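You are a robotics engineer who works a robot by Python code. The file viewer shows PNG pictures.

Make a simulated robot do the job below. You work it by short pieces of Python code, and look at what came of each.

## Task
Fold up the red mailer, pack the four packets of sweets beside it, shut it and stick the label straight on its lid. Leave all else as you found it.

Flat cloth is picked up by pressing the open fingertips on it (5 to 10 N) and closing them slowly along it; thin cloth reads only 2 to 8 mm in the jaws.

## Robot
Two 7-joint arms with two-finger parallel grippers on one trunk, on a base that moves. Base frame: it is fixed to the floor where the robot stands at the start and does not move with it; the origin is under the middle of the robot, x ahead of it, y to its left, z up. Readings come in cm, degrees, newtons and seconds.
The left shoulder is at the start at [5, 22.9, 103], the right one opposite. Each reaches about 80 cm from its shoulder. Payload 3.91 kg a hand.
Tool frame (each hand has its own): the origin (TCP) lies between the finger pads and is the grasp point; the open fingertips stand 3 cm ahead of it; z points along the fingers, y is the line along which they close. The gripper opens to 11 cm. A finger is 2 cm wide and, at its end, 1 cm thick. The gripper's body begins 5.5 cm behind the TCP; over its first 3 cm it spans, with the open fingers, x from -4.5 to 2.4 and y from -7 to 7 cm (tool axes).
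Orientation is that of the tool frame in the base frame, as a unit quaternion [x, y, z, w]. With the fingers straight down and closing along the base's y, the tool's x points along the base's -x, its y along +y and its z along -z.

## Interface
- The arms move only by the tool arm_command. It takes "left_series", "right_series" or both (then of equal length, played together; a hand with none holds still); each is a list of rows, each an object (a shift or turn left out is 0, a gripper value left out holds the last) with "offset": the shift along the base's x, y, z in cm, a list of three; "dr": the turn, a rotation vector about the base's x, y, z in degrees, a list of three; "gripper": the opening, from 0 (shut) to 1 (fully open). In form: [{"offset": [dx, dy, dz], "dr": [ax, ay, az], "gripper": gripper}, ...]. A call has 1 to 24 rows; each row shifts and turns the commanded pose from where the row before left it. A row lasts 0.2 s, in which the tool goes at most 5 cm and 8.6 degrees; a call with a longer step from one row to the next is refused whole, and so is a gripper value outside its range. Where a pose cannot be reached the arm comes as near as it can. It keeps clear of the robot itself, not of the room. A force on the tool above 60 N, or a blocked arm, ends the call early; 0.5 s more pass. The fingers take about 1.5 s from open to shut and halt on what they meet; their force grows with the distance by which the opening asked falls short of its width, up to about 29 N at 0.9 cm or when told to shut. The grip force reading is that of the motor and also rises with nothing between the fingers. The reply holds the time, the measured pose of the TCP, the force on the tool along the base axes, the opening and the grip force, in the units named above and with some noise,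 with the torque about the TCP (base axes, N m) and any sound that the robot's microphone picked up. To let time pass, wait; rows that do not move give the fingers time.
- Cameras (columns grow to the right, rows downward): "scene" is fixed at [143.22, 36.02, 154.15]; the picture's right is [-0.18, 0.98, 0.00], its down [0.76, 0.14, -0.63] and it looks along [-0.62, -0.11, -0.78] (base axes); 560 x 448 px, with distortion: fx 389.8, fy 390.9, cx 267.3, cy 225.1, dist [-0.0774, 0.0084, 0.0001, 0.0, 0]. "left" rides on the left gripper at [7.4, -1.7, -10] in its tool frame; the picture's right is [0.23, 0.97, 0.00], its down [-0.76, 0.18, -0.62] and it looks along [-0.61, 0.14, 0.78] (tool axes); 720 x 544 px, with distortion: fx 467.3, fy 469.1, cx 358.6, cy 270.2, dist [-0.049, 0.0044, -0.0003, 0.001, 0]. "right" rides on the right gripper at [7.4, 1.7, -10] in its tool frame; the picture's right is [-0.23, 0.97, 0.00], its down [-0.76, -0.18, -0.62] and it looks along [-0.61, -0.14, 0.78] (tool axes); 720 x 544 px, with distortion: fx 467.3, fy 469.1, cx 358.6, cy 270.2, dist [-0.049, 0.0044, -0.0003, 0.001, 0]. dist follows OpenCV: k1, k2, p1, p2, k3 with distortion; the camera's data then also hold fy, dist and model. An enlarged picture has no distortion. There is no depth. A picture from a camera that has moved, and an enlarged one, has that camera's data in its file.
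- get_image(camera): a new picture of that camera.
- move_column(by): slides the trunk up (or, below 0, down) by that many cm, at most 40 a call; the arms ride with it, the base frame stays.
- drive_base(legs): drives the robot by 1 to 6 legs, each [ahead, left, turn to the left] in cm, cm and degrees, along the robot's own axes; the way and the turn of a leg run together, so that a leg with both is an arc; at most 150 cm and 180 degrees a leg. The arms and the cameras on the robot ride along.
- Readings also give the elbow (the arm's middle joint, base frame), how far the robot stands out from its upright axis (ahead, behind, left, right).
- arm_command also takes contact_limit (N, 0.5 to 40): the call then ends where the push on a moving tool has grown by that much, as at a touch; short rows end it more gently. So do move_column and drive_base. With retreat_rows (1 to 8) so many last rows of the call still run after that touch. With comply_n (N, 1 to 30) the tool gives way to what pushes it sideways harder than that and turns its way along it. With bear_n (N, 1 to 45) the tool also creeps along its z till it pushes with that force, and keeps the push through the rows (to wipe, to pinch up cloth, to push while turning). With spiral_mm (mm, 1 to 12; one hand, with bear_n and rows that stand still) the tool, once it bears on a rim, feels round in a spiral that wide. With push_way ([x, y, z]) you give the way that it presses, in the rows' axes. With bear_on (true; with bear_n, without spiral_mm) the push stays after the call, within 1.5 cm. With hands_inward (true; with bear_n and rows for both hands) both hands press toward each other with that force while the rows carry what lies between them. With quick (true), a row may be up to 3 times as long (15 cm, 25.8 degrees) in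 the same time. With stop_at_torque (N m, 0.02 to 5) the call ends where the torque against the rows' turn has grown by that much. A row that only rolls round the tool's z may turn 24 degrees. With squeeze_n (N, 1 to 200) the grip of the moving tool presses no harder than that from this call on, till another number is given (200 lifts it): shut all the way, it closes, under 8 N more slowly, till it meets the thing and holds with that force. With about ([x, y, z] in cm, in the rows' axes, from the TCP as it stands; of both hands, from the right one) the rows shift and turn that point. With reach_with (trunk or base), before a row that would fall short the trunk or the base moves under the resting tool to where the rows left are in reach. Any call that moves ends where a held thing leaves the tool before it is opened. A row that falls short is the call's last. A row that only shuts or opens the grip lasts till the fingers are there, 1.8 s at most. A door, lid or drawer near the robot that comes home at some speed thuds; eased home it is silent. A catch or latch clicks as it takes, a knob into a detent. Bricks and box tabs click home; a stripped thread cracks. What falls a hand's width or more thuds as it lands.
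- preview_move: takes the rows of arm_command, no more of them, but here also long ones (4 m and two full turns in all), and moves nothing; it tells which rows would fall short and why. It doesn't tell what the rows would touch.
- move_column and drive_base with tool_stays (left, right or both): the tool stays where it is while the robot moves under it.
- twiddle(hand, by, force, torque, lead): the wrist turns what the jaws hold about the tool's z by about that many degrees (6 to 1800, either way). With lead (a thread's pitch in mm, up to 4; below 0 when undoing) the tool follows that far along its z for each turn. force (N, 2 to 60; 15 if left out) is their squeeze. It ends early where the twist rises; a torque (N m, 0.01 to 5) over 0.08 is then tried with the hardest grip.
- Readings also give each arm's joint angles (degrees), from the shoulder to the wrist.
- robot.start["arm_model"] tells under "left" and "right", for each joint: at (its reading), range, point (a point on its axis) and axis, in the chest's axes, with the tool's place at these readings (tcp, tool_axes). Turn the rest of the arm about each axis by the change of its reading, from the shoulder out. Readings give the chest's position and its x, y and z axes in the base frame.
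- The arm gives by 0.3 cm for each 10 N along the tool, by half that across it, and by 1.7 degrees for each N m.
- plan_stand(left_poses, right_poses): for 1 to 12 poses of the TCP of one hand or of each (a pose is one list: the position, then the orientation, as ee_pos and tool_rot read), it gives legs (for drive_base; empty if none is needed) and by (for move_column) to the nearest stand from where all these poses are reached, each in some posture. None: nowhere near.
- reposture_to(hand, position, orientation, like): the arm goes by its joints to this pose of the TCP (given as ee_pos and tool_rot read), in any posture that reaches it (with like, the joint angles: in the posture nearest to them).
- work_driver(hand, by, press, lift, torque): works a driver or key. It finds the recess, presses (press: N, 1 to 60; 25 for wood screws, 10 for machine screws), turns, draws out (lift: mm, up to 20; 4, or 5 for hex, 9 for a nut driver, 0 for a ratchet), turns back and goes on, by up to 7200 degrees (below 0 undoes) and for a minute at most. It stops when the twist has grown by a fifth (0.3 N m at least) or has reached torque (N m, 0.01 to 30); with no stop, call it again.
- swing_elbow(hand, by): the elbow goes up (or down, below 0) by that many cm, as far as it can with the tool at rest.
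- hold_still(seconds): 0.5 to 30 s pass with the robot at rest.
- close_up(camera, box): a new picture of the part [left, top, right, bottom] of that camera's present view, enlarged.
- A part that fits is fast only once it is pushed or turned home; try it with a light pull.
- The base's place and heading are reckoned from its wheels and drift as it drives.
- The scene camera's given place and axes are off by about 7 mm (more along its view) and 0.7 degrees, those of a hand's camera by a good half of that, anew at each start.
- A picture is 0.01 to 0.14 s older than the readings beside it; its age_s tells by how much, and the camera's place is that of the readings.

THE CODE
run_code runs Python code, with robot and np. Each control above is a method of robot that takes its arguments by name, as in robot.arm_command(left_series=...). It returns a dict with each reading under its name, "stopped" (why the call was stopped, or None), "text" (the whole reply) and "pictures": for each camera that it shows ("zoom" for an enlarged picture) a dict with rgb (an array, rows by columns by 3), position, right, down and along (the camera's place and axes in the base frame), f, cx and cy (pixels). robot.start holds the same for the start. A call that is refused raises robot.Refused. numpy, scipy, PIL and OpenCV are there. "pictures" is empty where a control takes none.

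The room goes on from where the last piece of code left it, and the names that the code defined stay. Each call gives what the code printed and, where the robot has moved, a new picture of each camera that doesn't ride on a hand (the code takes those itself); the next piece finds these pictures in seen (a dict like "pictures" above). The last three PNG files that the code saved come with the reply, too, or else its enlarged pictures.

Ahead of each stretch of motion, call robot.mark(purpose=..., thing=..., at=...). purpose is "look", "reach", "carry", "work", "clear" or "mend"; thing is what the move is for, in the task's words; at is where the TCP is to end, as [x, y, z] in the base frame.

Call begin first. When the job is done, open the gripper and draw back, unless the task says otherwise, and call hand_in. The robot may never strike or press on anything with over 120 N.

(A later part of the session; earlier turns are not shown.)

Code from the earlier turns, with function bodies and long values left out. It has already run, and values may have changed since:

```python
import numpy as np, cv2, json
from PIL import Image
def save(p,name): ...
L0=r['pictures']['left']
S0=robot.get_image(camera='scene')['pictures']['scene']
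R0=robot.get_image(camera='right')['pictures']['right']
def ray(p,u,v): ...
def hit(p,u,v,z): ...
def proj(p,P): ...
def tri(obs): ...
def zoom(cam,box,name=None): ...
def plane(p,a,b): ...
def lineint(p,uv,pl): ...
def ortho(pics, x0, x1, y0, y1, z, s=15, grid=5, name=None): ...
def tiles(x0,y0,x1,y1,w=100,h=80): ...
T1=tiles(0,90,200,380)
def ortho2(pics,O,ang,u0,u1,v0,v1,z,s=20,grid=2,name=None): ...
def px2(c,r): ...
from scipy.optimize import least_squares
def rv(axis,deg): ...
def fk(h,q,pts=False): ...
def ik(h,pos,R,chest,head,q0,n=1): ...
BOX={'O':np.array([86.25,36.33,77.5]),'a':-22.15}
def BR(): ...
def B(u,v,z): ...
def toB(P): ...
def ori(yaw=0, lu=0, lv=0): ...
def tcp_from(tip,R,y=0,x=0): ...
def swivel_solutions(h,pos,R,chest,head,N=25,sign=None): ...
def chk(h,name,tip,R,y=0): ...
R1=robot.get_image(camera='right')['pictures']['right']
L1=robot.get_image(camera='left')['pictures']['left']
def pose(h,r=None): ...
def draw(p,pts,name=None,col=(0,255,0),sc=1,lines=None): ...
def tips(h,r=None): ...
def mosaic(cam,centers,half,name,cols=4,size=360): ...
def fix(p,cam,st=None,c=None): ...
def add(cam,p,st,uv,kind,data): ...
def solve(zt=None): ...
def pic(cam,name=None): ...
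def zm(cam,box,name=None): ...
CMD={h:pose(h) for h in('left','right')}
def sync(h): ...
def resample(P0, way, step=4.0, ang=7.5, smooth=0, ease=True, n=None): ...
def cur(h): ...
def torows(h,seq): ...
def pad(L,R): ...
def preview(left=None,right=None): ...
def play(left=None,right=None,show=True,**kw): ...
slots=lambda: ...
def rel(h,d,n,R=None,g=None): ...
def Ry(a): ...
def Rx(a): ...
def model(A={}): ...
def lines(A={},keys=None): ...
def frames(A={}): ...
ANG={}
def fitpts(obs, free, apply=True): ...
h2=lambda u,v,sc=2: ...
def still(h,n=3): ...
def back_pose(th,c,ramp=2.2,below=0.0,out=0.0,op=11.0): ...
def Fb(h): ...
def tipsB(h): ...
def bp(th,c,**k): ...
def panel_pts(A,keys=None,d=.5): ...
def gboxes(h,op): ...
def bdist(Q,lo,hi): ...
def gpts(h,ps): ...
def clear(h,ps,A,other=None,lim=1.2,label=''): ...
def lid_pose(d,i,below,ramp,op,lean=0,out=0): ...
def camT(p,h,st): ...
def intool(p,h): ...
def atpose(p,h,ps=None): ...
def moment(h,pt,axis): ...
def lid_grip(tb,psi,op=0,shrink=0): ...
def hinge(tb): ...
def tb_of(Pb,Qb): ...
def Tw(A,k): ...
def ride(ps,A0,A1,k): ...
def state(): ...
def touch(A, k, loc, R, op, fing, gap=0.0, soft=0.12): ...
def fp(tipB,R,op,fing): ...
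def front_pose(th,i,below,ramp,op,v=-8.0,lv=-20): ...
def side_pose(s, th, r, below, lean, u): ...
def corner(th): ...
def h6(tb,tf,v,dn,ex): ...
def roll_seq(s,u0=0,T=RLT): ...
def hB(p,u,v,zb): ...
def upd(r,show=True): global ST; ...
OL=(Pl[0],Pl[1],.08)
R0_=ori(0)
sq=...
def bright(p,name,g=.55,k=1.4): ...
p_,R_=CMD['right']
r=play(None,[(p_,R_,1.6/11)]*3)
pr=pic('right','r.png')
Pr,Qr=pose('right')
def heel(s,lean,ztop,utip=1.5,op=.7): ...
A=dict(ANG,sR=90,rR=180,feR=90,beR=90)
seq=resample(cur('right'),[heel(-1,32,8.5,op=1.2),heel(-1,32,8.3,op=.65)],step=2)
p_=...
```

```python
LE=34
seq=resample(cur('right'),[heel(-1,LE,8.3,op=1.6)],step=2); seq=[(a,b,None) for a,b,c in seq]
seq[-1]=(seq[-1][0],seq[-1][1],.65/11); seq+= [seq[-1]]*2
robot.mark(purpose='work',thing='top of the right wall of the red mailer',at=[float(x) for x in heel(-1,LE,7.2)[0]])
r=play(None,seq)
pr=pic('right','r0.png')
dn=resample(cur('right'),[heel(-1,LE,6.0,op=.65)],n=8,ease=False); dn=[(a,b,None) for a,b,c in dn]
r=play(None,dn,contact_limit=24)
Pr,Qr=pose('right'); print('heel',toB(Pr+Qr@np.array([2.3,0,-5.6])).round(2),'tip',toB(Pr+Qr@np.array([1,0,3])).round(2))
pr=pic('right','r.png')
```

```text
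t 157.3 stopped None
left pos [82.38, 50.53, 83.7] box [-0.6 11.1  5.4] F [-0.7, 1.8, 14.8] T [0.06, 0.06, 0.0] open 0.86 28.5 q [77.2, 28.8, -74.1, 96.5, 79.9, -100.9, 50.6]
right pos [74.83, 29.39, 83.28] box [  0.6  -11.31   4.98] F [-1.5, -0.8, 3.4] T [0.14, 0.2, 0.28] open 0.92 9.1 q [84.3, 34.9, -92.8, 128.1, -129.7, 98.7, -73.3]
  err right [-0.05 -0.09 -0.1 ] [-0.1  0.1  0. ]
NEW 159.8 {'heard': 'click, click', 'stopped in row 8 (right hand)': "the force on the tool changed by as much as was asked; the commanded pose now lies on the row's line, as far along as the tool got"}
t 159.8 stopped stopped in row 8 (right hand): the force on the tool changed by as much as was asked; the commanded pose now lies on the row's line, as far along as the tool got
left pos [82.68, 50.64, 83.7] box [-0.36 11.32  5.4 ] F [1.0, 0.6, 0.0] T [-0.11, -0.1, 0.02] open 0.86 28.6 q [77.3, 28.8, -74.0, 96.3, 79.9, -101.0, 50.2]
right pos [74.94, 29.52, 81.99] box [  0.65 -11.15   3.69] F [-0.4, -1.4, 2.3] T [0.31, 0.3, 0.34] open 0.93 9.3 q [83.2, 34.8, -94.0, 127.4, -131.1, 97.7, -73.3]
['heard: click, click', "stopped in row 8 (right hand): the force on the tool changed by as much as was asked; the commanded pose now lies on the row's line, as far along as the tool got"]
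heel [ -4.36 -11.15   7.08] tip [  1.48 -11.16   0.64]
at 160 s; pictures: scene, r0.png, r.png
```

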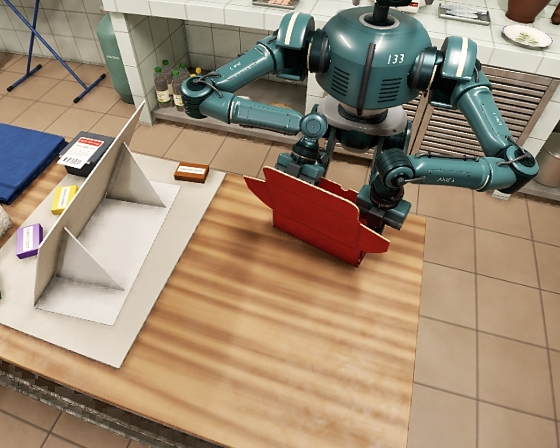

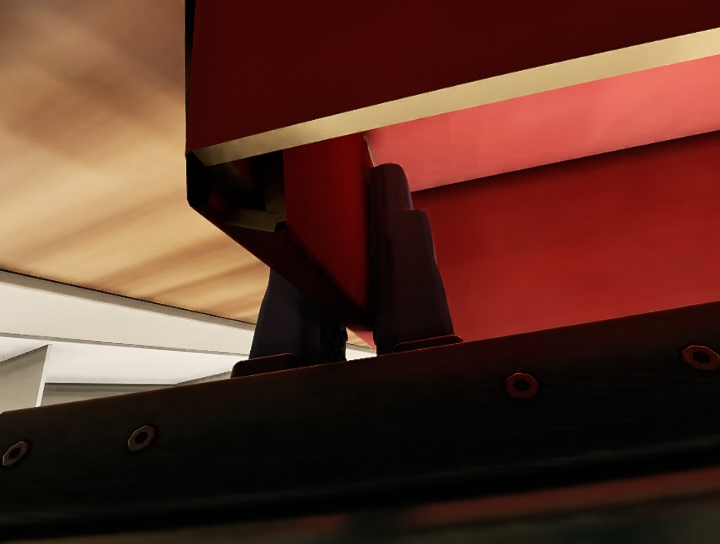

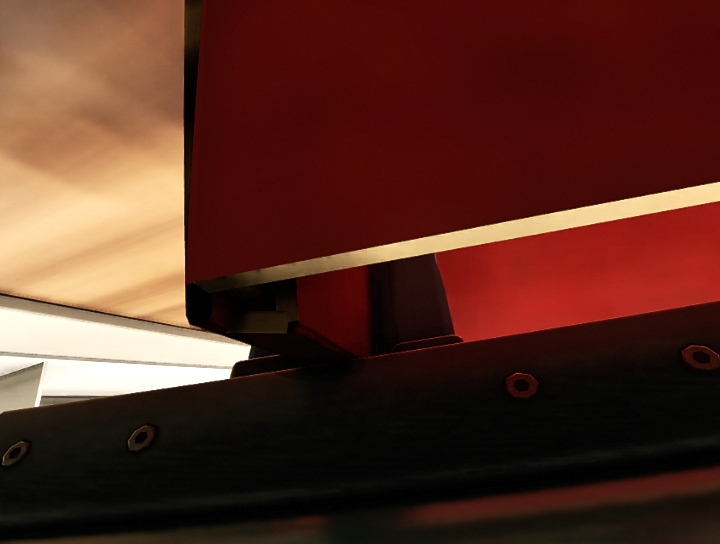

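```python
ANG.update(sR=90,rR=180,feR=90,beR=90,f=88,b=88)
sync('left'); sync('right')
BOX['O']=BOX['O']+0.09*BR()[:,1]
seq=resample(cur('left'),[heel(1,LE,8.3,op=1.6)],step=2); seq=[(a,b,1.5/11) for a,b,c in seq]
seq=[(CMD['left'][0],CMD['left'][1],1.5/11)]+seq
seq[-1]=(seq[-1][0],seq[-1][1],.65/11); seq+= [seq[-1]]*2
Pr=pose('right')
clear('left',heel(1,LE,7.1),ANG,(Pr[0],Pr[1],.08),lim=.6)
pv_=preview(seq+[heel(1,LE,6.0)],None)
```

```text
zmin 0.8 f+/beL 0.40; f+/sL 0.17; f+/iL 0.51; f-/feL 0.59; f-/beL 0.30; f-/sL 0.53; f-/iL 0.19; F+/feL 0.40; F+/beL 0.40; F+/sL 0.17; F+/iL 0.51; F-/feL 0.30; F-/beL 0.30; F-/sL 0.53; F-/iL 0.19; body/feL 0.41; body/sL -0.01; body/iL 0.03
preview: every row is in reach
at 160 s; pictures: scene
```

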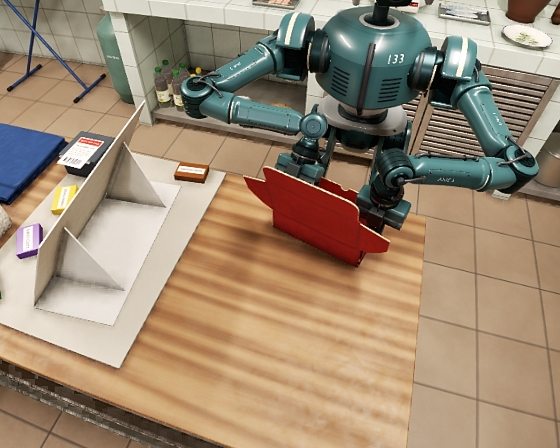

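```python
robot.mark(purpose='work',thing='top of the left wall of the red mailer',at=[float(x) for x in heel(1,LE,7.1)[0]])
r=play(seq,None)
dn=resample(cur('left'),[heel(1,LE,6.0,op=.65)],n=8,ease=False); dn=[(a,b,None) for a,b,c in dn]
r=play(dn,None,contact_limit=24)
Pl,Ql=pose('left'); print('heel',toB(Pl+Ql@np.array([2.3,0,-5.6])).round(2),'tip',toB(Pl+Ql@np.array([1,0,3])).round(2))
pl=pic('left','l.png')
```

```text
t 162.1 stopped None
left pos [83.51, 50.18, 83.36] box [ 0.58 11.13  5.06] F [-0.2, 0.6, 2.1] T [-0.01, -0.05, 0.06] open 0.9 17.9 q [70.5, 39.7, -75.7, 119.3, 48.1, -82.1, 61.5]
right pos [74.93, 29.51, 81.99] box [  0.65 -11.25   3.69] F [-0.2, -1.7, 2.9] T [0.12, 0.16, 0.14] open 0.92 8.9 q [83.1, 34.7, -94.0, 127.3, -131.0, 97.8, -73.1]
  err left [-0.07 -0.09 -0.02] [-0.1  0.3  0.3]
NEW 163.9 {'heard': 'click, click', 'stopped in row 7 (left hand)': "the force on the tool changed by as much as was asked; the commanded pose now lies on the row's line, as far along as the tool got"}
t 163.9 stopped stopped in row 7 (left hand): the force on the tool changed by as much as was asked; the commanded pose now lies on the row's line, as far along as the tool got
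left pos [83.54, 50.2, 82.98] box [ 0.6  11.16  4.68] F [-1.0, 1.0, -0.5] T [-0.04, -0.12, 0.0] open 0.96 10.4 q [69.6, 39.9, -75.6, 119.5, 47.0, -81.5, 61.5]
right pos [74.92, 29.51, 81.99] box [  0.64 -11.26   3.69] F [-1.7, -1.7, 3.2] T [0.04, 0.16, 0.02] open 0.93 8.7 q [83.2, 34.8, -93.8, 127.3, -130.7, 97.7, -73.2]
['heard: click, click', "stopped in row 7 (left hand): the force on the tool changed by as much as was asked; the commanded pose now lies on the row's line, as far along as the tool got"]
heel [-4.46 11.16  8.01] tip [ 1.46 11.15  1.64]
at 164 s; pictures: scene, l.png
```

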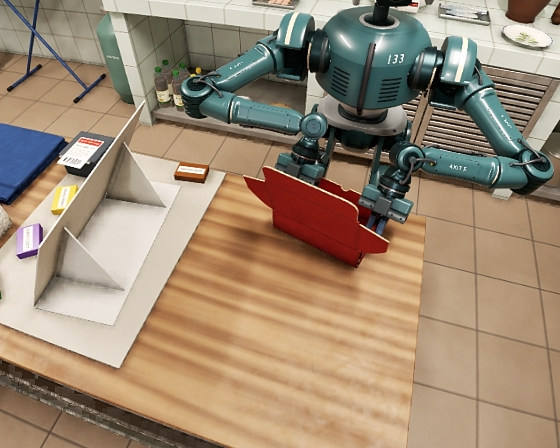

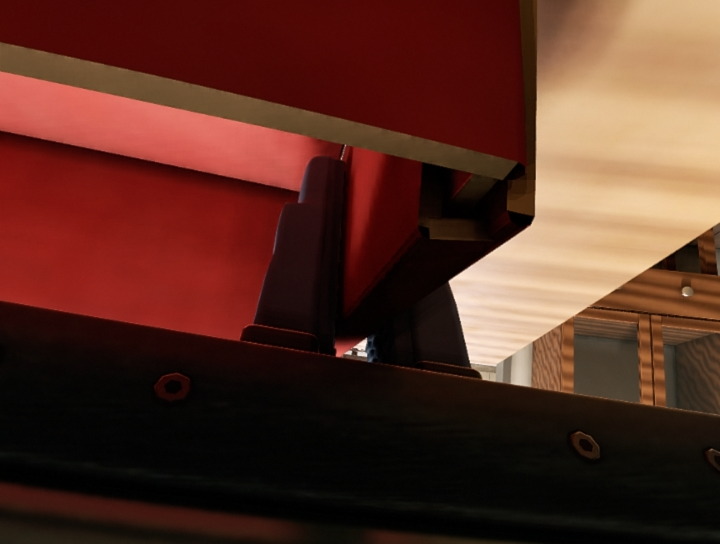

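```python
ANG.update(sL=90,rL=180,feL=90,beL=90)
sync('left');sync('right')
ZA=zm('scene',[0,190,100,270],'z1.png')   # Durian, Taro
ZB=zm('scene',[45,115,145,195],'z2.png')  # label
ZC=zm('scene',[0,240,100,320],'z3.png')   # Pandan
ZT=zm('scene',[150,140,240,212])
print(robot.start['arm_model']['right'])
```

```text
{'at': [85.45, 16.36, -69.9, 85.86, -95.99, 108.38, -112.25], 'range': [[-66.0, 170.0], [-23.0, 147.0], [-147.0, 147.0], [2.0, 144.0], [-164.0, 164.0], [-115.0, 115.0], [-172.0, 172.0]], 'point': [[5.0, -16.46, 0.0], [5.0, -22.9, 0.0], [13.9, -25.52, -0.71], [35.23, -29.83, -1.72], [40.55, -22.09, 1.11], [47.88, -4.17, 7.54], [47.88, -4.17, 2.04]], 'axis': [[0.0, -1.0, 0.0], [-0.0793, 0.0, -0.9968], [0.9565, -0.2817, -0.0761], [-0.022, -0.3297, 0.9438], [0.3594, 0.8783, 0.3152], [-0.9255, 0.3787, 0.0001], [-0.0001, 0.0, -1.0]], 'slides': [False, False, False, False, False, False, False], 'tcp': [47.88, -4.17, -11.46], 'tool_axes': [[-1.0, 0.0, 0.0001], [0.0, 1.0, 0.0], [-0.0001, 0.0, -1.0]]}
at 164 s; pictures: z1.png, z2.png, z3.png
```

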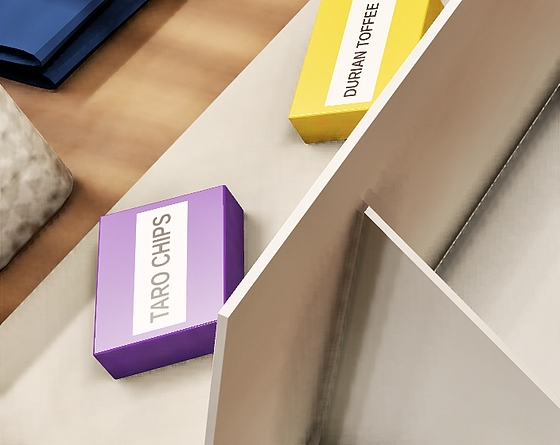

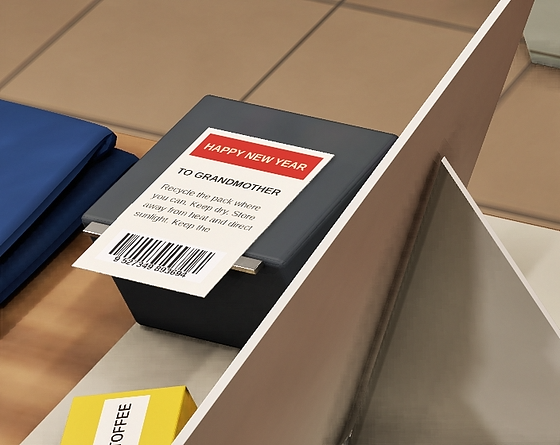

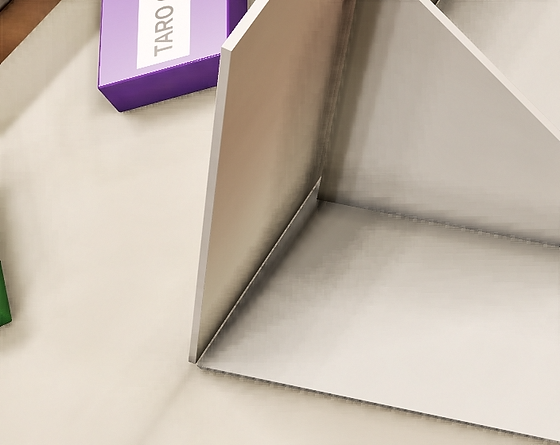

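```python
ZM=78.9
def height(p,bot,top,zb=ZM):
    P=hit(p,*bot,zb); o,w=ray(p,*top)
    hs=np.linspace(0,30,3001); d=[np.linalg.norm(np.cross(P+[0,0,h]-o,w)) for h in hs]; i=int(np.argmin(d)); return P.round(2),hs[i],round(d[i],2)
print('taro',height(ZA,(115,379),(93,354)))
print('durian',height(ZA,(307,144),(289,117)))
def rect(p,pts,zz_):
    P=np.array([hit(p,*q,zz_) for q in pts]); print(P.round(2)); 
    E=np.roll(P,-1,0)-P; print(' sides',np.linalg.norm(E,axis=1).round(2),'ang',np.degrees(np.arctan2(E[:,1],E[:,0])).round(1),'centre',P.mean(0).round(2)); return P
ZD=zm('scene',[35,170,105,226],'z1.png'); save(ZT,'z2.png'); ZP=zm('scene',[0,270,40,302],'z3.png')
rect(ZA,[(100,215),(222,184),(218,320),(93,354)],ZM+2.8)
print('board top far corner',height(ZC,(193,363),(226,45)), 'foot',hit(ZC,193,363,ZM))
print('dispenser foot',hit(ZB,136,323,ZM))
```

```text
taro (array([102.82, -31.36,  78.9 ]), np.float64(1.93), np.float64(0.0))
durian (array([ 88.39, -30.32,  78.9 ]), np.float64(1.99), np.float64(0.01))
[[ 96.13 -34.91  81.7 ]
 [ 93.43 -30.41  81.7 ]
 [100.65 -26.2   81.7 ]
 [103.3  -30.55  81.7 ]]
 sides [5.25 8.37 5.09 8.39] ang [ 121.    30.2  -58.7 -148.7] centre [ 98.38 -30.52  81.7 ]
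board top far corner (array([113.72, -20.93,  78.9 ]), np.float64(14.19), np.float64(8.15)) foot [113.72 -20.93  78.9 ]
dispenser foot [ 72.95 -34.71  78.9 ]
at 164 s; pictures: z1.png, z2.png, z3.png
```

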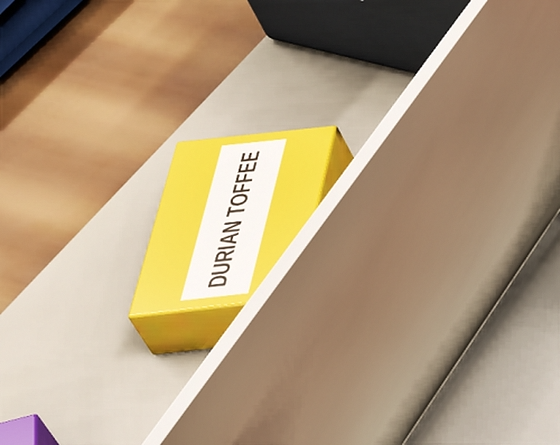

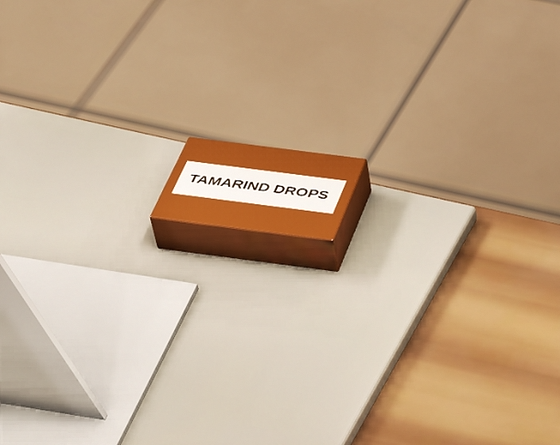

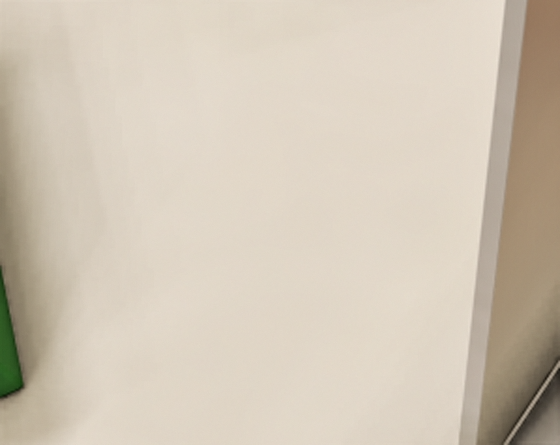

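```python
print('tam',height(ZT,(157,248),(151,216)),height(ZT,(337,270),(334,241)))
print('dur',height(ZD,(154,354),(129,317)))
PT=rect(ZT,[(188,137),(367,160),(334,241),(151,216)],ZM+2.0)
PTa=rect(ZA,[(100,215),(222,184),(218,320),(93,354)],ZM+2.0)
d=np.array([hit(ZD,*q,ZM+2.0) for q in [(177,142),(336,126),(129,317)]]); print(d, np.linalg.norm(d[1]-d[0]),np.linalg.norm(d[2]-d[0]),np.degrees(np.arctan2(*(d[2]-d[0])[[1,0]])),(d[1]+d[2])/2)
print('pandan corner',hit(ZP,23,386,ZM),hit(ZP,0,262,ZM),hit(ZP,0,397,ZM))
for k,p in (('L0',L0),('R0',R0),('R1',R1),('L1',L1)): print(k,p['position'],proj(p,np.array([[113,-34,80.]])))
S=pic('scene')
print('board near top',[hit(S,145,101,zt).round(1) for zt in (100,102,104,106)],'far top',[hit(ZC,226,45,zt).round(1) for zt in (100,102,104,106)])
print('mat corners',hit(ZT,475,208,ZM),hit(S,120,367,ZM))
Image.fromarray(T1[0]['rgb'] if isinstance(T1,list) else T1['rgb']).save('z1.png'); save(R0,'z2.png')
```

```text
tam (array([70.34, -2.98, 78.9 ]), np.float64(1.93), np.float64(0.09)) (array([70.27,  5.42, 78.9 ]), np.float64(1.76), np.float64(0.09))
dur (array([ 88.33, -30.41,  78.9 ]), np.float64(1.9000000000000001), np.float64(0.02))
[[65.01 -2.94 80.9 ]
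 [65.08  5.58 80.9 ]
 [70.48  5.6  80.9 ]
 [70.37 -2.87 80.9 ]]
 sides [8.52 5.4  8.47 5.36] ang [  89.5    0.2  -90.8 -179.2] centre [67.73  1.35 80.9 ]
[[ 95.61 -35.7   80.9 ]
 [ 92.87 -31.15  80.9 ]
 [100.18 -26.9   80.9 ]
 [102.86 -31.29  80.9 ]]
 sides [5.31 8.46 5.14 8.49] ang [ 121.    30.2  -58.7 -148.7] centre [ 97.88 -31.26  80.9 ]
[[ 80.46 -33.13  80.9 ]
 [ 78.71 -27.98  80.9 ]
 [ 88.42 -30.33  80.9 ]] 5.4371925622654675 8.443396233995301 19.385042967171294 [ 83.57 -29.15  80.9 ]
pandan corner [113.28 -29.53  78.9 ] [111.15 -31.45  78.9 ] [113.54 -29.79  78.9 ]
L0 [ 25.73  36.09 109.8 ] [[-208.11  498.09]]
R0 [ 40.44  -2.52 101.55] [[259.83 601.04]]
R1 [ 74.72  39.06 101.48] [[-76.68 546.48]]
L1 [ 65.21  79.04 109.83] [[-668.42  355.74]]
board near top [array([ 65. ,  -8.7, 100. ]), array([ 67.9,  -7.1, 102. ]), array([ 70.8,  -5.4, 104. ]), array([ 73.8,  -3.7, 106. ])] far top [array([111.1, -10.3, 100. ]), array([112.3,  -8.6, 102. ]), array([113.5,  -6.8, 104. ]), array([114.7,  -5.1, 106. ])]
mat corners [65.24 10.5  78.9 ] [122.25   3.35  78.9 ]
at 164 s; pictures: z1.png, z2.png
```

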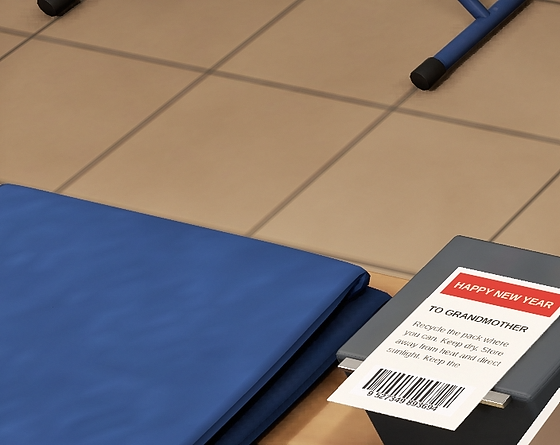

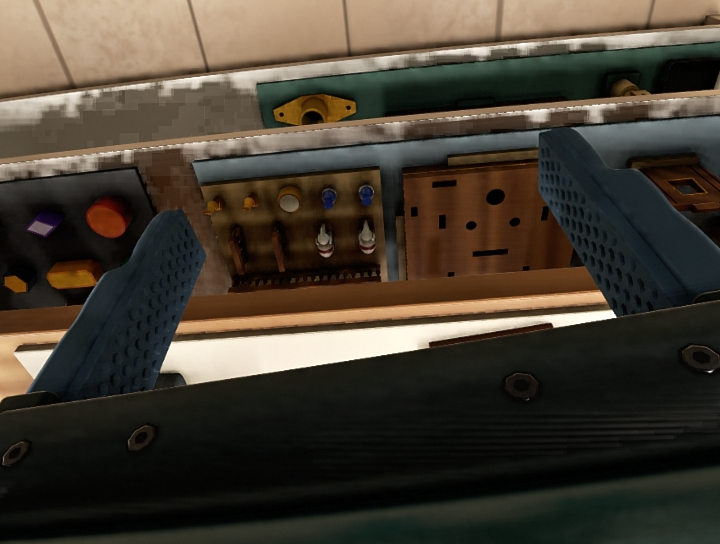

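```python
Image.fromarray(cv2.resize(S0['rgb'],None,fx=2,fy=2,interpolation=cv2.INTER_CUBIC)).save('z1.png')
zm('scene',[250,60,450,220],'z2.png')
print(hit(ZP,0,50,ZM))
print(robot.start['text'])
```

```text
[107.21 -34.19  78.9 ]
time_s: 0.0
left_ee_pos: [33.08, 37.72, 99.69]
left_tool_rot: [0.0, 1.0, 0.0, 0.0]
left_force: [0.7, -0.5, -0.1]
left_ft_torque: [-0.01, 0.02, -0.01]
left_opening: 11.0
left_finger_force: 0.0
left_joint angles: [1.1, 111.7, 17.0, 116.4, 117.5, -95.5, 30.9]
left_elbow: [6.74, 51.59, 115.07]
right_ee_pos: [47.82, -4.24, 91.5]
right_tool_rot: [0.0, 1.0, 0.0, 0.0]
right_force: [-0.4, 0.6, 0.0]
right_ft_torque: [-0.03, -0.04, -0.03]
right_opening: 10.99
right_finger_force: 0.1
right_joint angles: [85.5, 16.4, -69.9, 85.9, -96.0, 108.4, -112.2]
right_elbow: [35.31, -29.65, 101.33]
trunk travel left (down, up): [-25.0, 25.3]
robot x, y, heading: [-0.05, 0.22, -0.0]
stands out: [52.4, 29.5, 58.7, 36.6]
chest position: [-0.08, 0.06, 103.0]
chest axes: [[1.0, 0.0, 0.0], [0.0, 1.0, 0.0], [0.0, 0.0, 1.0]]
at 164 s; pictures: z1.png, z2.png
```

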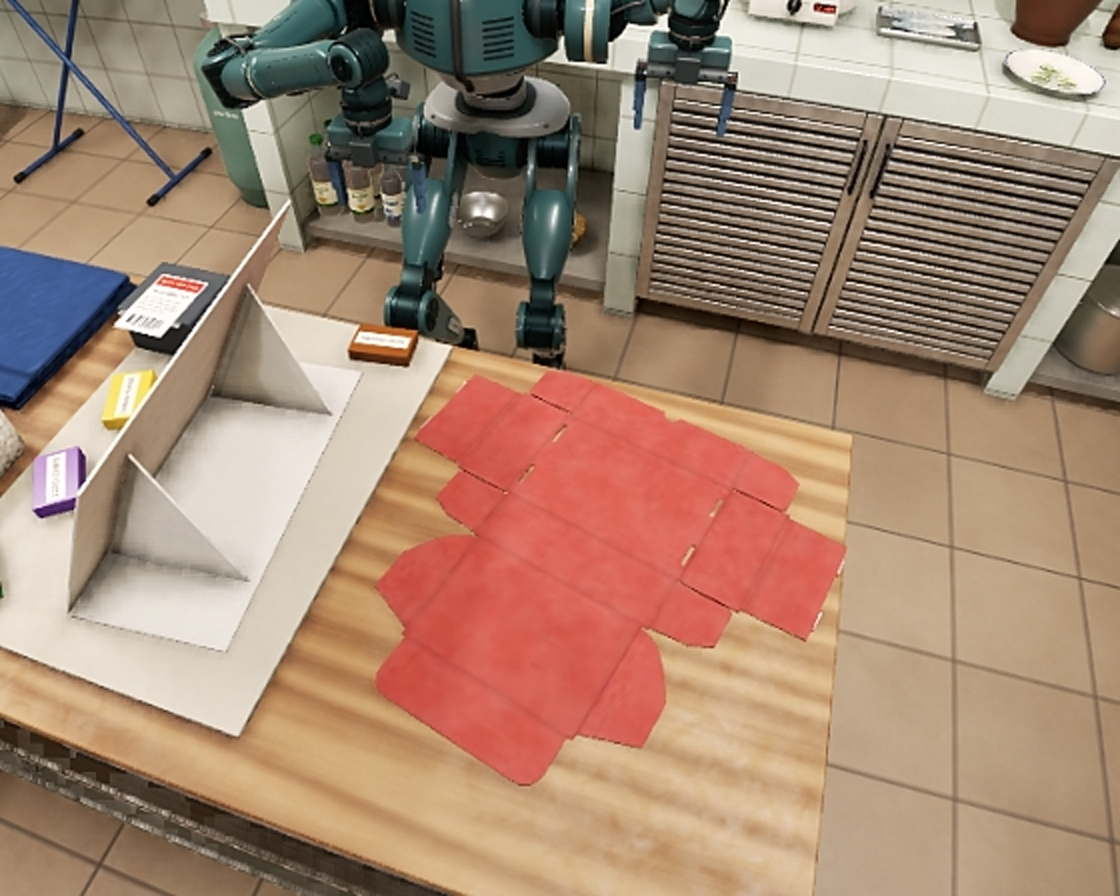

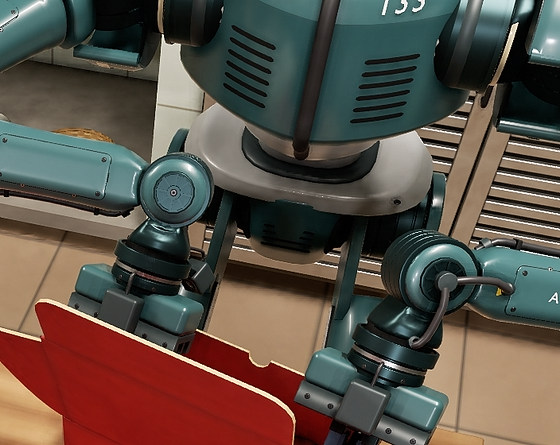

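```python
S0c=fix(S0,'scene')
def sym(pR,pL):
    def f(x): return np.r_[proj(S0c,np.array([[x[0],-x[1],x[2]]]))[0]-pR, proj(S0c,np.array([[x[0],x[1],x[2]]]))[0]-pL]
    s=least_squares(f,[10,15,50]); return s.x.round(1),s.fun.round(1)
print('knee',sym((205.5,152),(270,161)))
print('hip',sym((222,64),(276,70)))
print('ankle',sym((232,168),(274,180)))
im=cv2.resize(S0['rgb'][20:200,170:330],None,fx=5,fy=5,interpolation=cv2.INTER_CUBIC); Image.fromarray(im).save('z1.png')
print(robot.plan_stand(right_poses=[[111.9,-34.4,82,0,1,0,0]])['text'])
```

```text
knee (array([16. , 14.5, 42.4]), array([-0.1,  0.7,  0.1, -0.7]))
hip (array([-12.4,  12. ,  69.2]), array([-0.1,  0.7,  0.1, -0.7]))
ankle (array([-12.2,  12.1,   6.4]), array([-0.4,  3.4,  0.4, -3.4]))
legs: None
by: None
at 164 s; pictures: scene, z1.png
```

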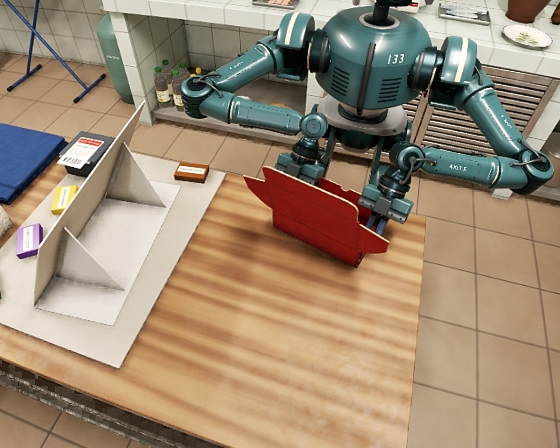

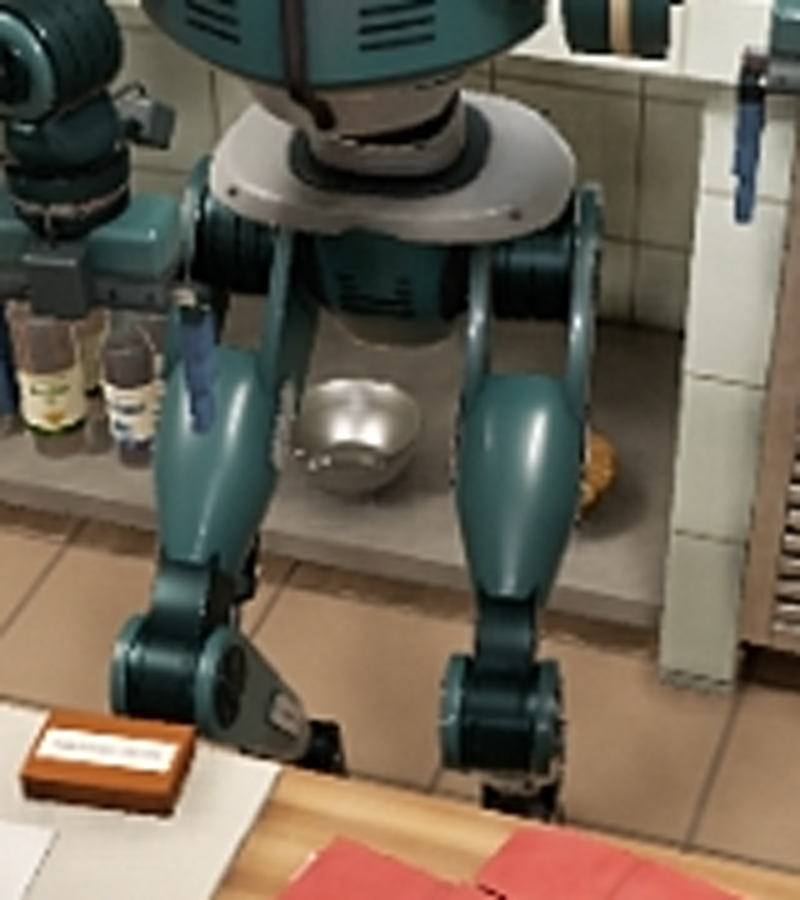

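```python
NA=-7.3; en=np.array([np.cos(np.radians(NA)),np.sin(np.radians(NA)),0]); et=np.array([-en[1],en[0],0])
def W(n,t,z=0): return n*en+t*et+np.array([0,0,z])
def NT(p): return np.array([p@en,p@et,p[2]])
O0=BOX['O'].copy(); a0=BOX['a']; O1=W(78,45,78.3); a1=NA
def carry(ps,f,dz):
    D=rv([0,0,1],(a1-a0)*f); return (O0+(O1-O0)*f+D@(ps[0]-O0)+[0,0,dz],D@ps[1],None)
prof=[(0,.5),(.08,.9),(.28,1.),(.5,1.),(.72,1.),(.92,.8),(1,.35),(1,-.05)]
sL=[carry(CMD['left'],*q) for q in prof]; sR=[carry(CMD['right'],*q) for q in prof]
r=preview(sL,sR)
if 'every row' in r['text']:
    robot.mark(purpose='carry',thing='red mailer',at=[float(x) for x in sR[-1][0]])
    r=play(sL,sR); BOX['O']=O1; BOX['a']=a1
    draw(pic('scene'),None,'s.png',lines=lines(ANG),sc=2)
    ZL=zm('scene',[230,150,410,294]); draw(ZL,None,'z1.png',lines=lines(ANG,['lid','t','dL','dR','b']),sc=2)
```

```text
preview: every row is in reach
t 165.9 stopped None
left pos [85.06, 45.73, 83.02] box [3.73 7.62 4.72] F [0.2, 2.0, -1.4] T [0.03, -0.13, 0.03] open 0.96 11.0 q [71.0, 25.6, -76.7, 109.2, 41.7, -93.1, 76.6]
right pos [82.39, 23.38, 82.0] box [  9.9  -14.03   3.7 ] F [0.5, -1.8, 4.6] T [-0.01, 0.12, 0.09] open 0.93 9.0 q [84.7, 46.8, -93.6, 116.3, -128.6, 75.1, -104.5]
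  err left [-0.04 -0.    0.09] [ 0.1  0.3 -0.1]
  err right [ 0.13 -0.05  0.06] [-0.1  0.1 -0. ]
at 166 s; pictures: scene, s.png, z1.png
```

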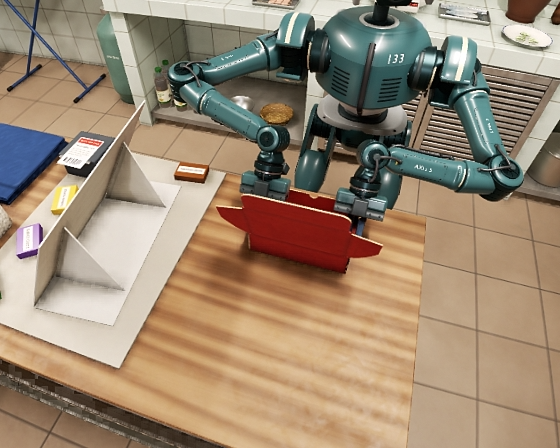

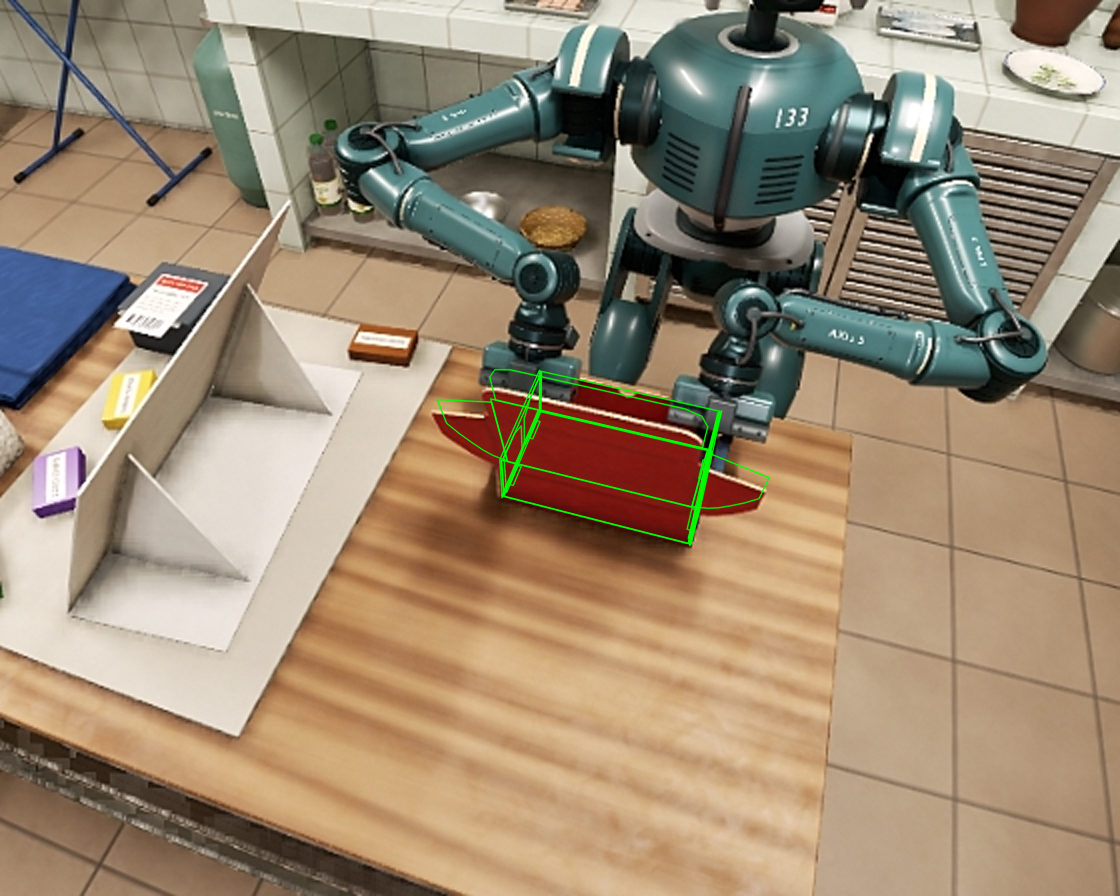

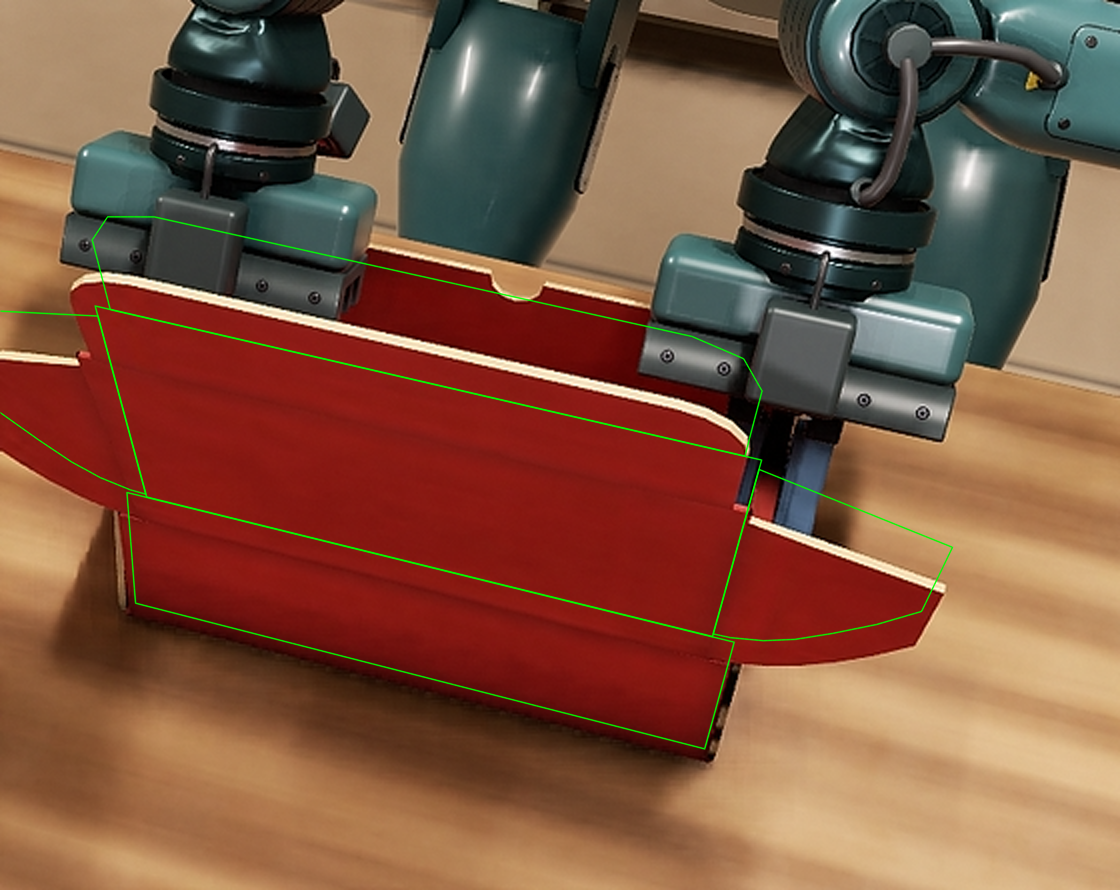

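```python
ZL1=zm('scene',[235,205,295,253]); ZL2=zm('scene',[330,225,390,273])
ZM1=zm('scene',[230,180,290,228])
def hh(u,v): return (u/2-.25,v/2-.25)
obs=[(ZL,hh(945,590),'dL',(26.1,16.64,-.14)),(ZL,hh(80,360),'lid',(28.3,-10.6,-.14)),(ZL,hh(750,520),'lid',(28.3,10.6,-.14)),(ZL,hh(916,647),'dL',(20.9,16.64,-.27)),
     (ZL,hh(124,611),'base',(7.52,-11.6,-.28)),(ZL,hh(712,763),'base',(7.52,11.6,-.28)),(ZL,hh(517,283),'f',(-14.45,0,-.14))]
fitpts(obs,['x','y','a','b','lid','f'],apply=False)
fitpts(obs,['b','lid','f'],apply=False)
pl=pic('left'); pr=pic('right')
A=dict(ANG,b=85,lid=-16,f=86)
draw(pl,None,'l.png',lines=lines(A,['f','b','sL','iL','feL'])); draw(pr,None,'r.png',lines=lines(A,['f','b','sR','iR','feR'])); save(ZL2,'z1.png')
```

```text
{'x': np.float64(83.24), 'y': np.float64(34.74), 'a': np.float64(-7.31), 'b': np.float64(84.77), 'lid': np.float64(-14.0), 'f': np.float64(89.02)} res [0.04 0.05 0.06 0.03 0.04 0.04 0.02]
{'b': np.float64(83.54), 'lid': np.float64(-12.71), 'f': np.float64(90.19)} res [0.05 0.09 0.04 0.06 0.11 0.16 0.02]
at 166 s; pictures: l.png, r.png, z1.png
```

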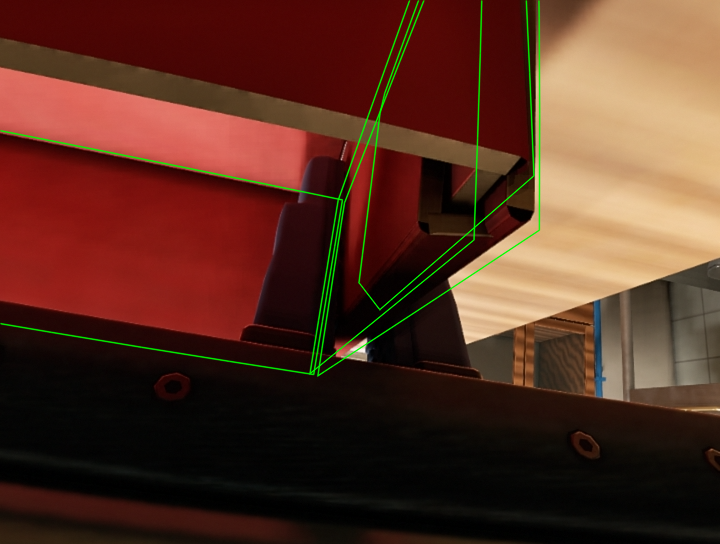

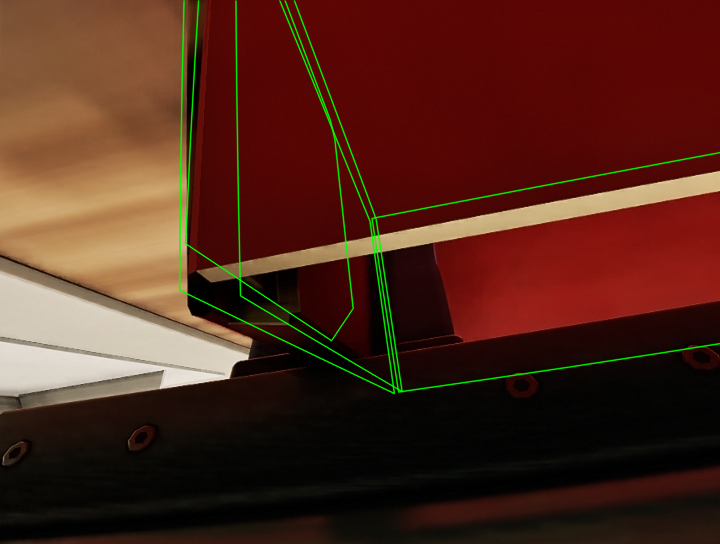

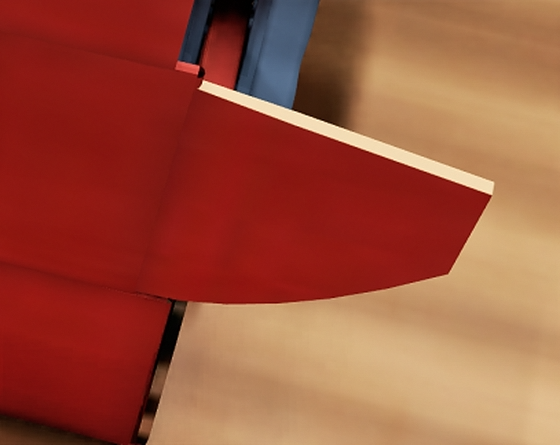

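```python
fitpts(obs,['x','y','a','b','lid','f'])
pL,RL=CMD['left']; pR,RR=CMD['right']
robot.mark(purpose='clear',thing='right wall of the red mailer',at=[float(x) for x in pR+[0,0,15]])
r=play([(pL+[0,0,-.1],RL,0.),(pL+[0,0,-.25],RL,0.),(pL+[0,0,-.25],RL,0.)],[(pR+[0,0,.1],RR,4/11),(pR+[0,0,.4],RR,4/11),(pR+[0,0,1.0],RR,4/11)])
r=upd(robot.move_column(by=15,tool_stays='left')); sync('left'); sync('right')
print(r['chest position'],r['stands out'],r['right_elbow'],r['left_elbow'])
pr=pic('right'); draw(pr,None,'r.png',lines=lines(ANG,['f','b','sR','iR','lid','t','dR','slotR1','slotR-1']))
```

```text
{'x': np.float64(83.24), 'y': np.float64(34.74), 'a': np.float64(-7.31), 'b': np.float64(84.77), 'lid': np.float64(-14.0), 'f': np.float64(89.02)} res [0.04 0.05 0.06 0.03 0.04 0.04 0.02]
t 166.8 stopped None
left pos [85.06, 45.69, 83.0] box [ 0.41 11.09  4.7 ] F [0.3, 1.9, 6.0] T [0.08, 0.08, 0.01] open 0.86 28.8 q [70.9, 25.4, -76.7, 109.1, 41.6, -93.2, 76.6]
right pos [82.23, 23.5, 83.01] box [  0.43 -11.28   4.71] F [0.9, 0.1, 0.3] T [-0.01, -0.02, -0.02] open 4.05 0.1 q [85.5, 47.1, -93.0, 117.0, -128.0, 75.7, -104.6]
  err left [-0.03 -0.03  0.32] [0.2 0.3 0. ]
  err right [-0.06  0.01  0.07] [ 0.  -0.5  0. ]
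t 169.6 stopped None
left pos [85.14, 45.66, 83.09] box [ 0.5  11.07  4.79] F [0.0, 2.7, 7.5] T [0.07, 0.09, -0.04] open 0.86 29.5 q [58.6, 24.2, -87.3, 98.2, 26.4, -76.8, 80.9]
right pos [82.33, 23.33, 98.01] box [  0.55 -11.44  19.71] F [0.0, 0.5, -0.5] T [0.04, -0.01, -0.01] open 4.05 0.1 q [86.3, 47.1, -93.7, 117.0, -127.7, 75.3, -104.4]
[34.8, 46.64, 117.9] [52.5, 29.5, 39.4, 50.3] [56.78, -0.79, 116.38] [69.19, 76.26, 102.84]
at 170 s; pictures: scene, r.png
```

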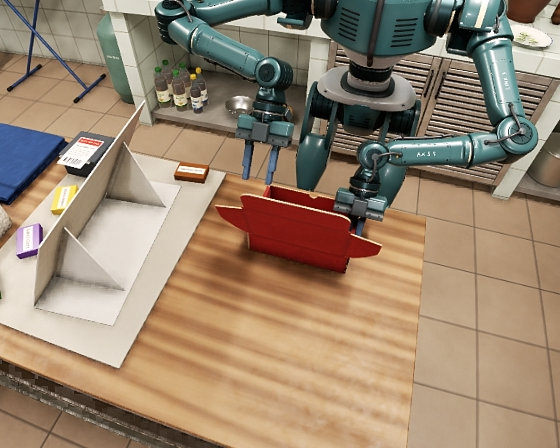

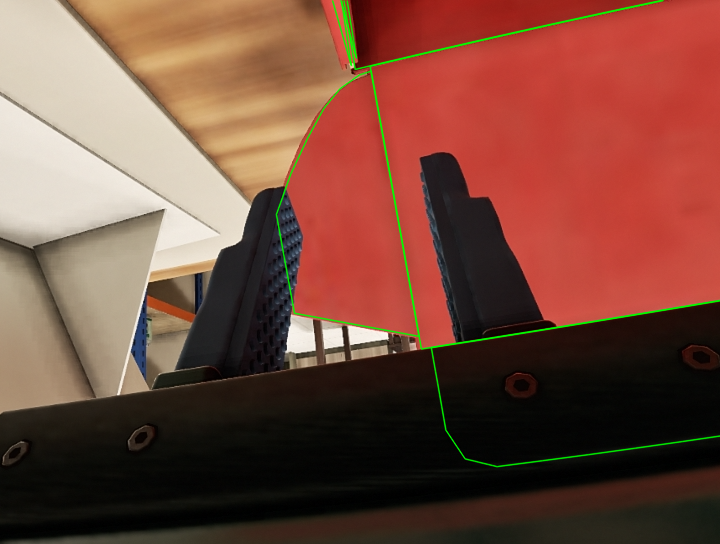

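```python
zb=zm('right',[0,130,280,340],'z1.png')
print(proj(zb,np.array([[113.5,-6.8,104],[114.3,-5.7,105.3],[113.72,-20.93,78.9]])))
def tuckH(v,A=None):
    R_,t_=Tw(A or ANG,'lid'); return R_@np.array([28.95,v,-.14])+t_
def tuck_pose(al,d=5.4,op=0,v=-6):
    R=ori(-90,-al,0); return (tuckH(v)-R[:,2]*d,R,op/11)
print(toB(tuckH(-6)))
g=tuck_pose(8,5.4,8)
way=[(B(3.5,-10,28),ori(-40,-22,0),6/11),(g[0]+[0,0,5.8]-2.0*BR()[:,0],ori(-82,-9,0),8/11),(g[0]+[0,0,4.6],g[1],8/11),g]
seqT=resample(cur('right'),way,step=3,smooth=1)
PLp=pose('left'); OL=(PLp[0],PLp[1],.08)
for p_ in seqT: clear('right',p_,ANG,OL,lim=1.0,label=str(toB(p_[0]).round(1)))
arc=[tuck_pose(a_) for a_ in np.linspace(8,96,13)[1:]]
clear('right',arc[-1],dict(ANG,t=115),OL,lim=1.5)
preview(None,seqT)
preview(None,seqT[1::3]+[g]+arc);
```

```text
[[466.51 850.68]
 [502.3  879.71]
 [234.39 349.78]]
[12.8  -6.   20.64]
[  0.9 -11.3  20.6] zmin 17.4 
[  1.3 -11.1  21.8] zmin 18.5 
[  1.8 -10.8  23.2] zmin 19.7 
[  2.3 -10.6  24.6] zmin 20.9 
[  2.8 -10.3  26. ] zmin 22.1 
[  3.4 -10.1  27.3] zmin 23.3 
[ 4.1 -9.6 28.3] zmin 24.2 
[ 5.1 -9.  28.9] zmin 24.9 
[ 6.2 -8.4 29.5] zmin 25.5 
[ 7.2 -7.7 30.2] zmin 26.1 
[ 8.3 -7.1 30.8] zmin 26.8 
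[ 9.4 -6.5 31.2] zmin 27.4 
[10.6 -6.1 31.1] zmin 27.4 
[11.7 -6.  29.8] zmin 26.1 
[12.  -6.  27.7] zmin 24.1 
[12. -6. 26.] zmin 22.3 
 zmin 12.0 f+/t 0.06; f-/t -0.06; F+/t 0.06; F-/t -0.06; cam/hand 2.52
preview: every row is in reach
preview: right hand would fall short: row 16, 17, 18 (row 16: joint 3, 5 at its end (1 is at the shoulder); short by 0.9 cm and 9.0 degrees; another posture of the arm reaches the last pose; with reach_with the robot looks for a place from which the rows are in reach)
at 170 s; pictures: scene, z1.png
```

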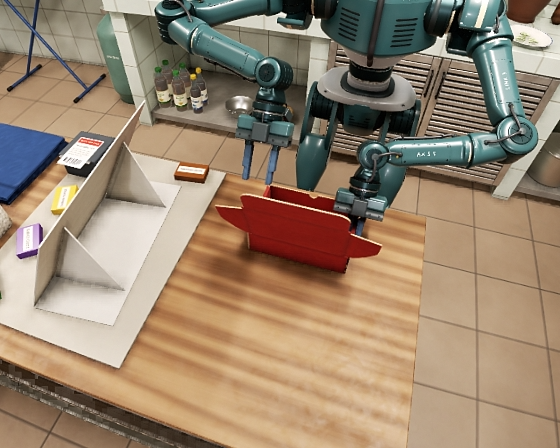

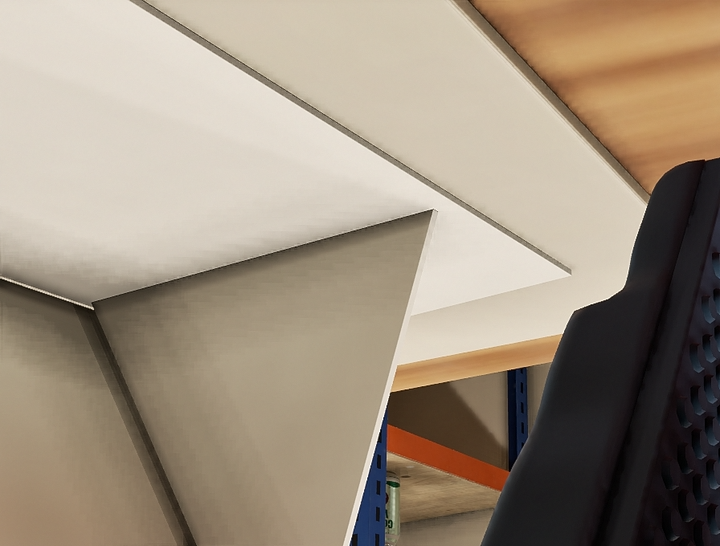

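```python
def tuck_pose(al,d=5.4,op=0,v=-6,side=0,lid=None):
    R=ori(-90,-al,0); R=R@rv([0,1,0],side); A=dict(ANG)
    if lid is not None: A['lid']=lid
    a=BR()@np.array([-np.sin(np.radians(al)),0,np.cos(np.radians(al))])
    return (tuckH(v,A)+a*(d-3)-R[:,2]*3,R,op/11)
print(toB(tuck_pose(0,side=20)[0]))
for side in (-25,-12,0,15,30):
  for v in (-7,-3):
    g=tuck_pose(8,v=v,side=side)
    al=np.linspace(8,100,18)[1:]; ld=np.interp(al,[8,40,80],[-14,-14,-26])
    sq=[seqT[6],g]+[tuck_pose(a_,v=v,side=side,lid=l_) for a_,l_ in zip(al,ld)]
    t=robot.preview_move(right_series=torows('right',sq))['text']
    import re
    m=re.search(r'row (\d+)',t)
    print(side,v,'ok' if m is None else 'short from al=%.0f'%(al[max(0,int(m.group(1))-3)]), t[t.find('('):][:70])
```

```text
[12.8  -7.03 25.86]
-25 -7 ok h
-25 -3 short from al=84 (row 16: the arm would meet the other arm; short by 0.7 cm and 6.0 deg
-12 -7 short from al=89 (row 17: joint 3, 5 at its end (1 is at the shoulder); short by 0.3 cm
-12 -3 short from al=100 (row 19: joint 3, 5 at its end (1 is at the shoulder); short by 0.8 cm
0 -7 short from al=73 (row 14: joint 3, 5 at its end (1 is at the shoulder); short by 0.4 cm
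0 -3 short from al=78 (row 15: joint 3, 5 at its end (1 is at the shoulder); short by 0.5 cm
15 -7 short from al=73 (row 14: joint 5 at its end (1 is at the shoulder); short by 1.0 cm an
15 -3 short from al=68 (row 13: joint 5 at its end (1 is at the shoulder); short by 0.5 cm an
30 -7 ok h
30 -3 ok h
at 170 s; pictures: scene
```

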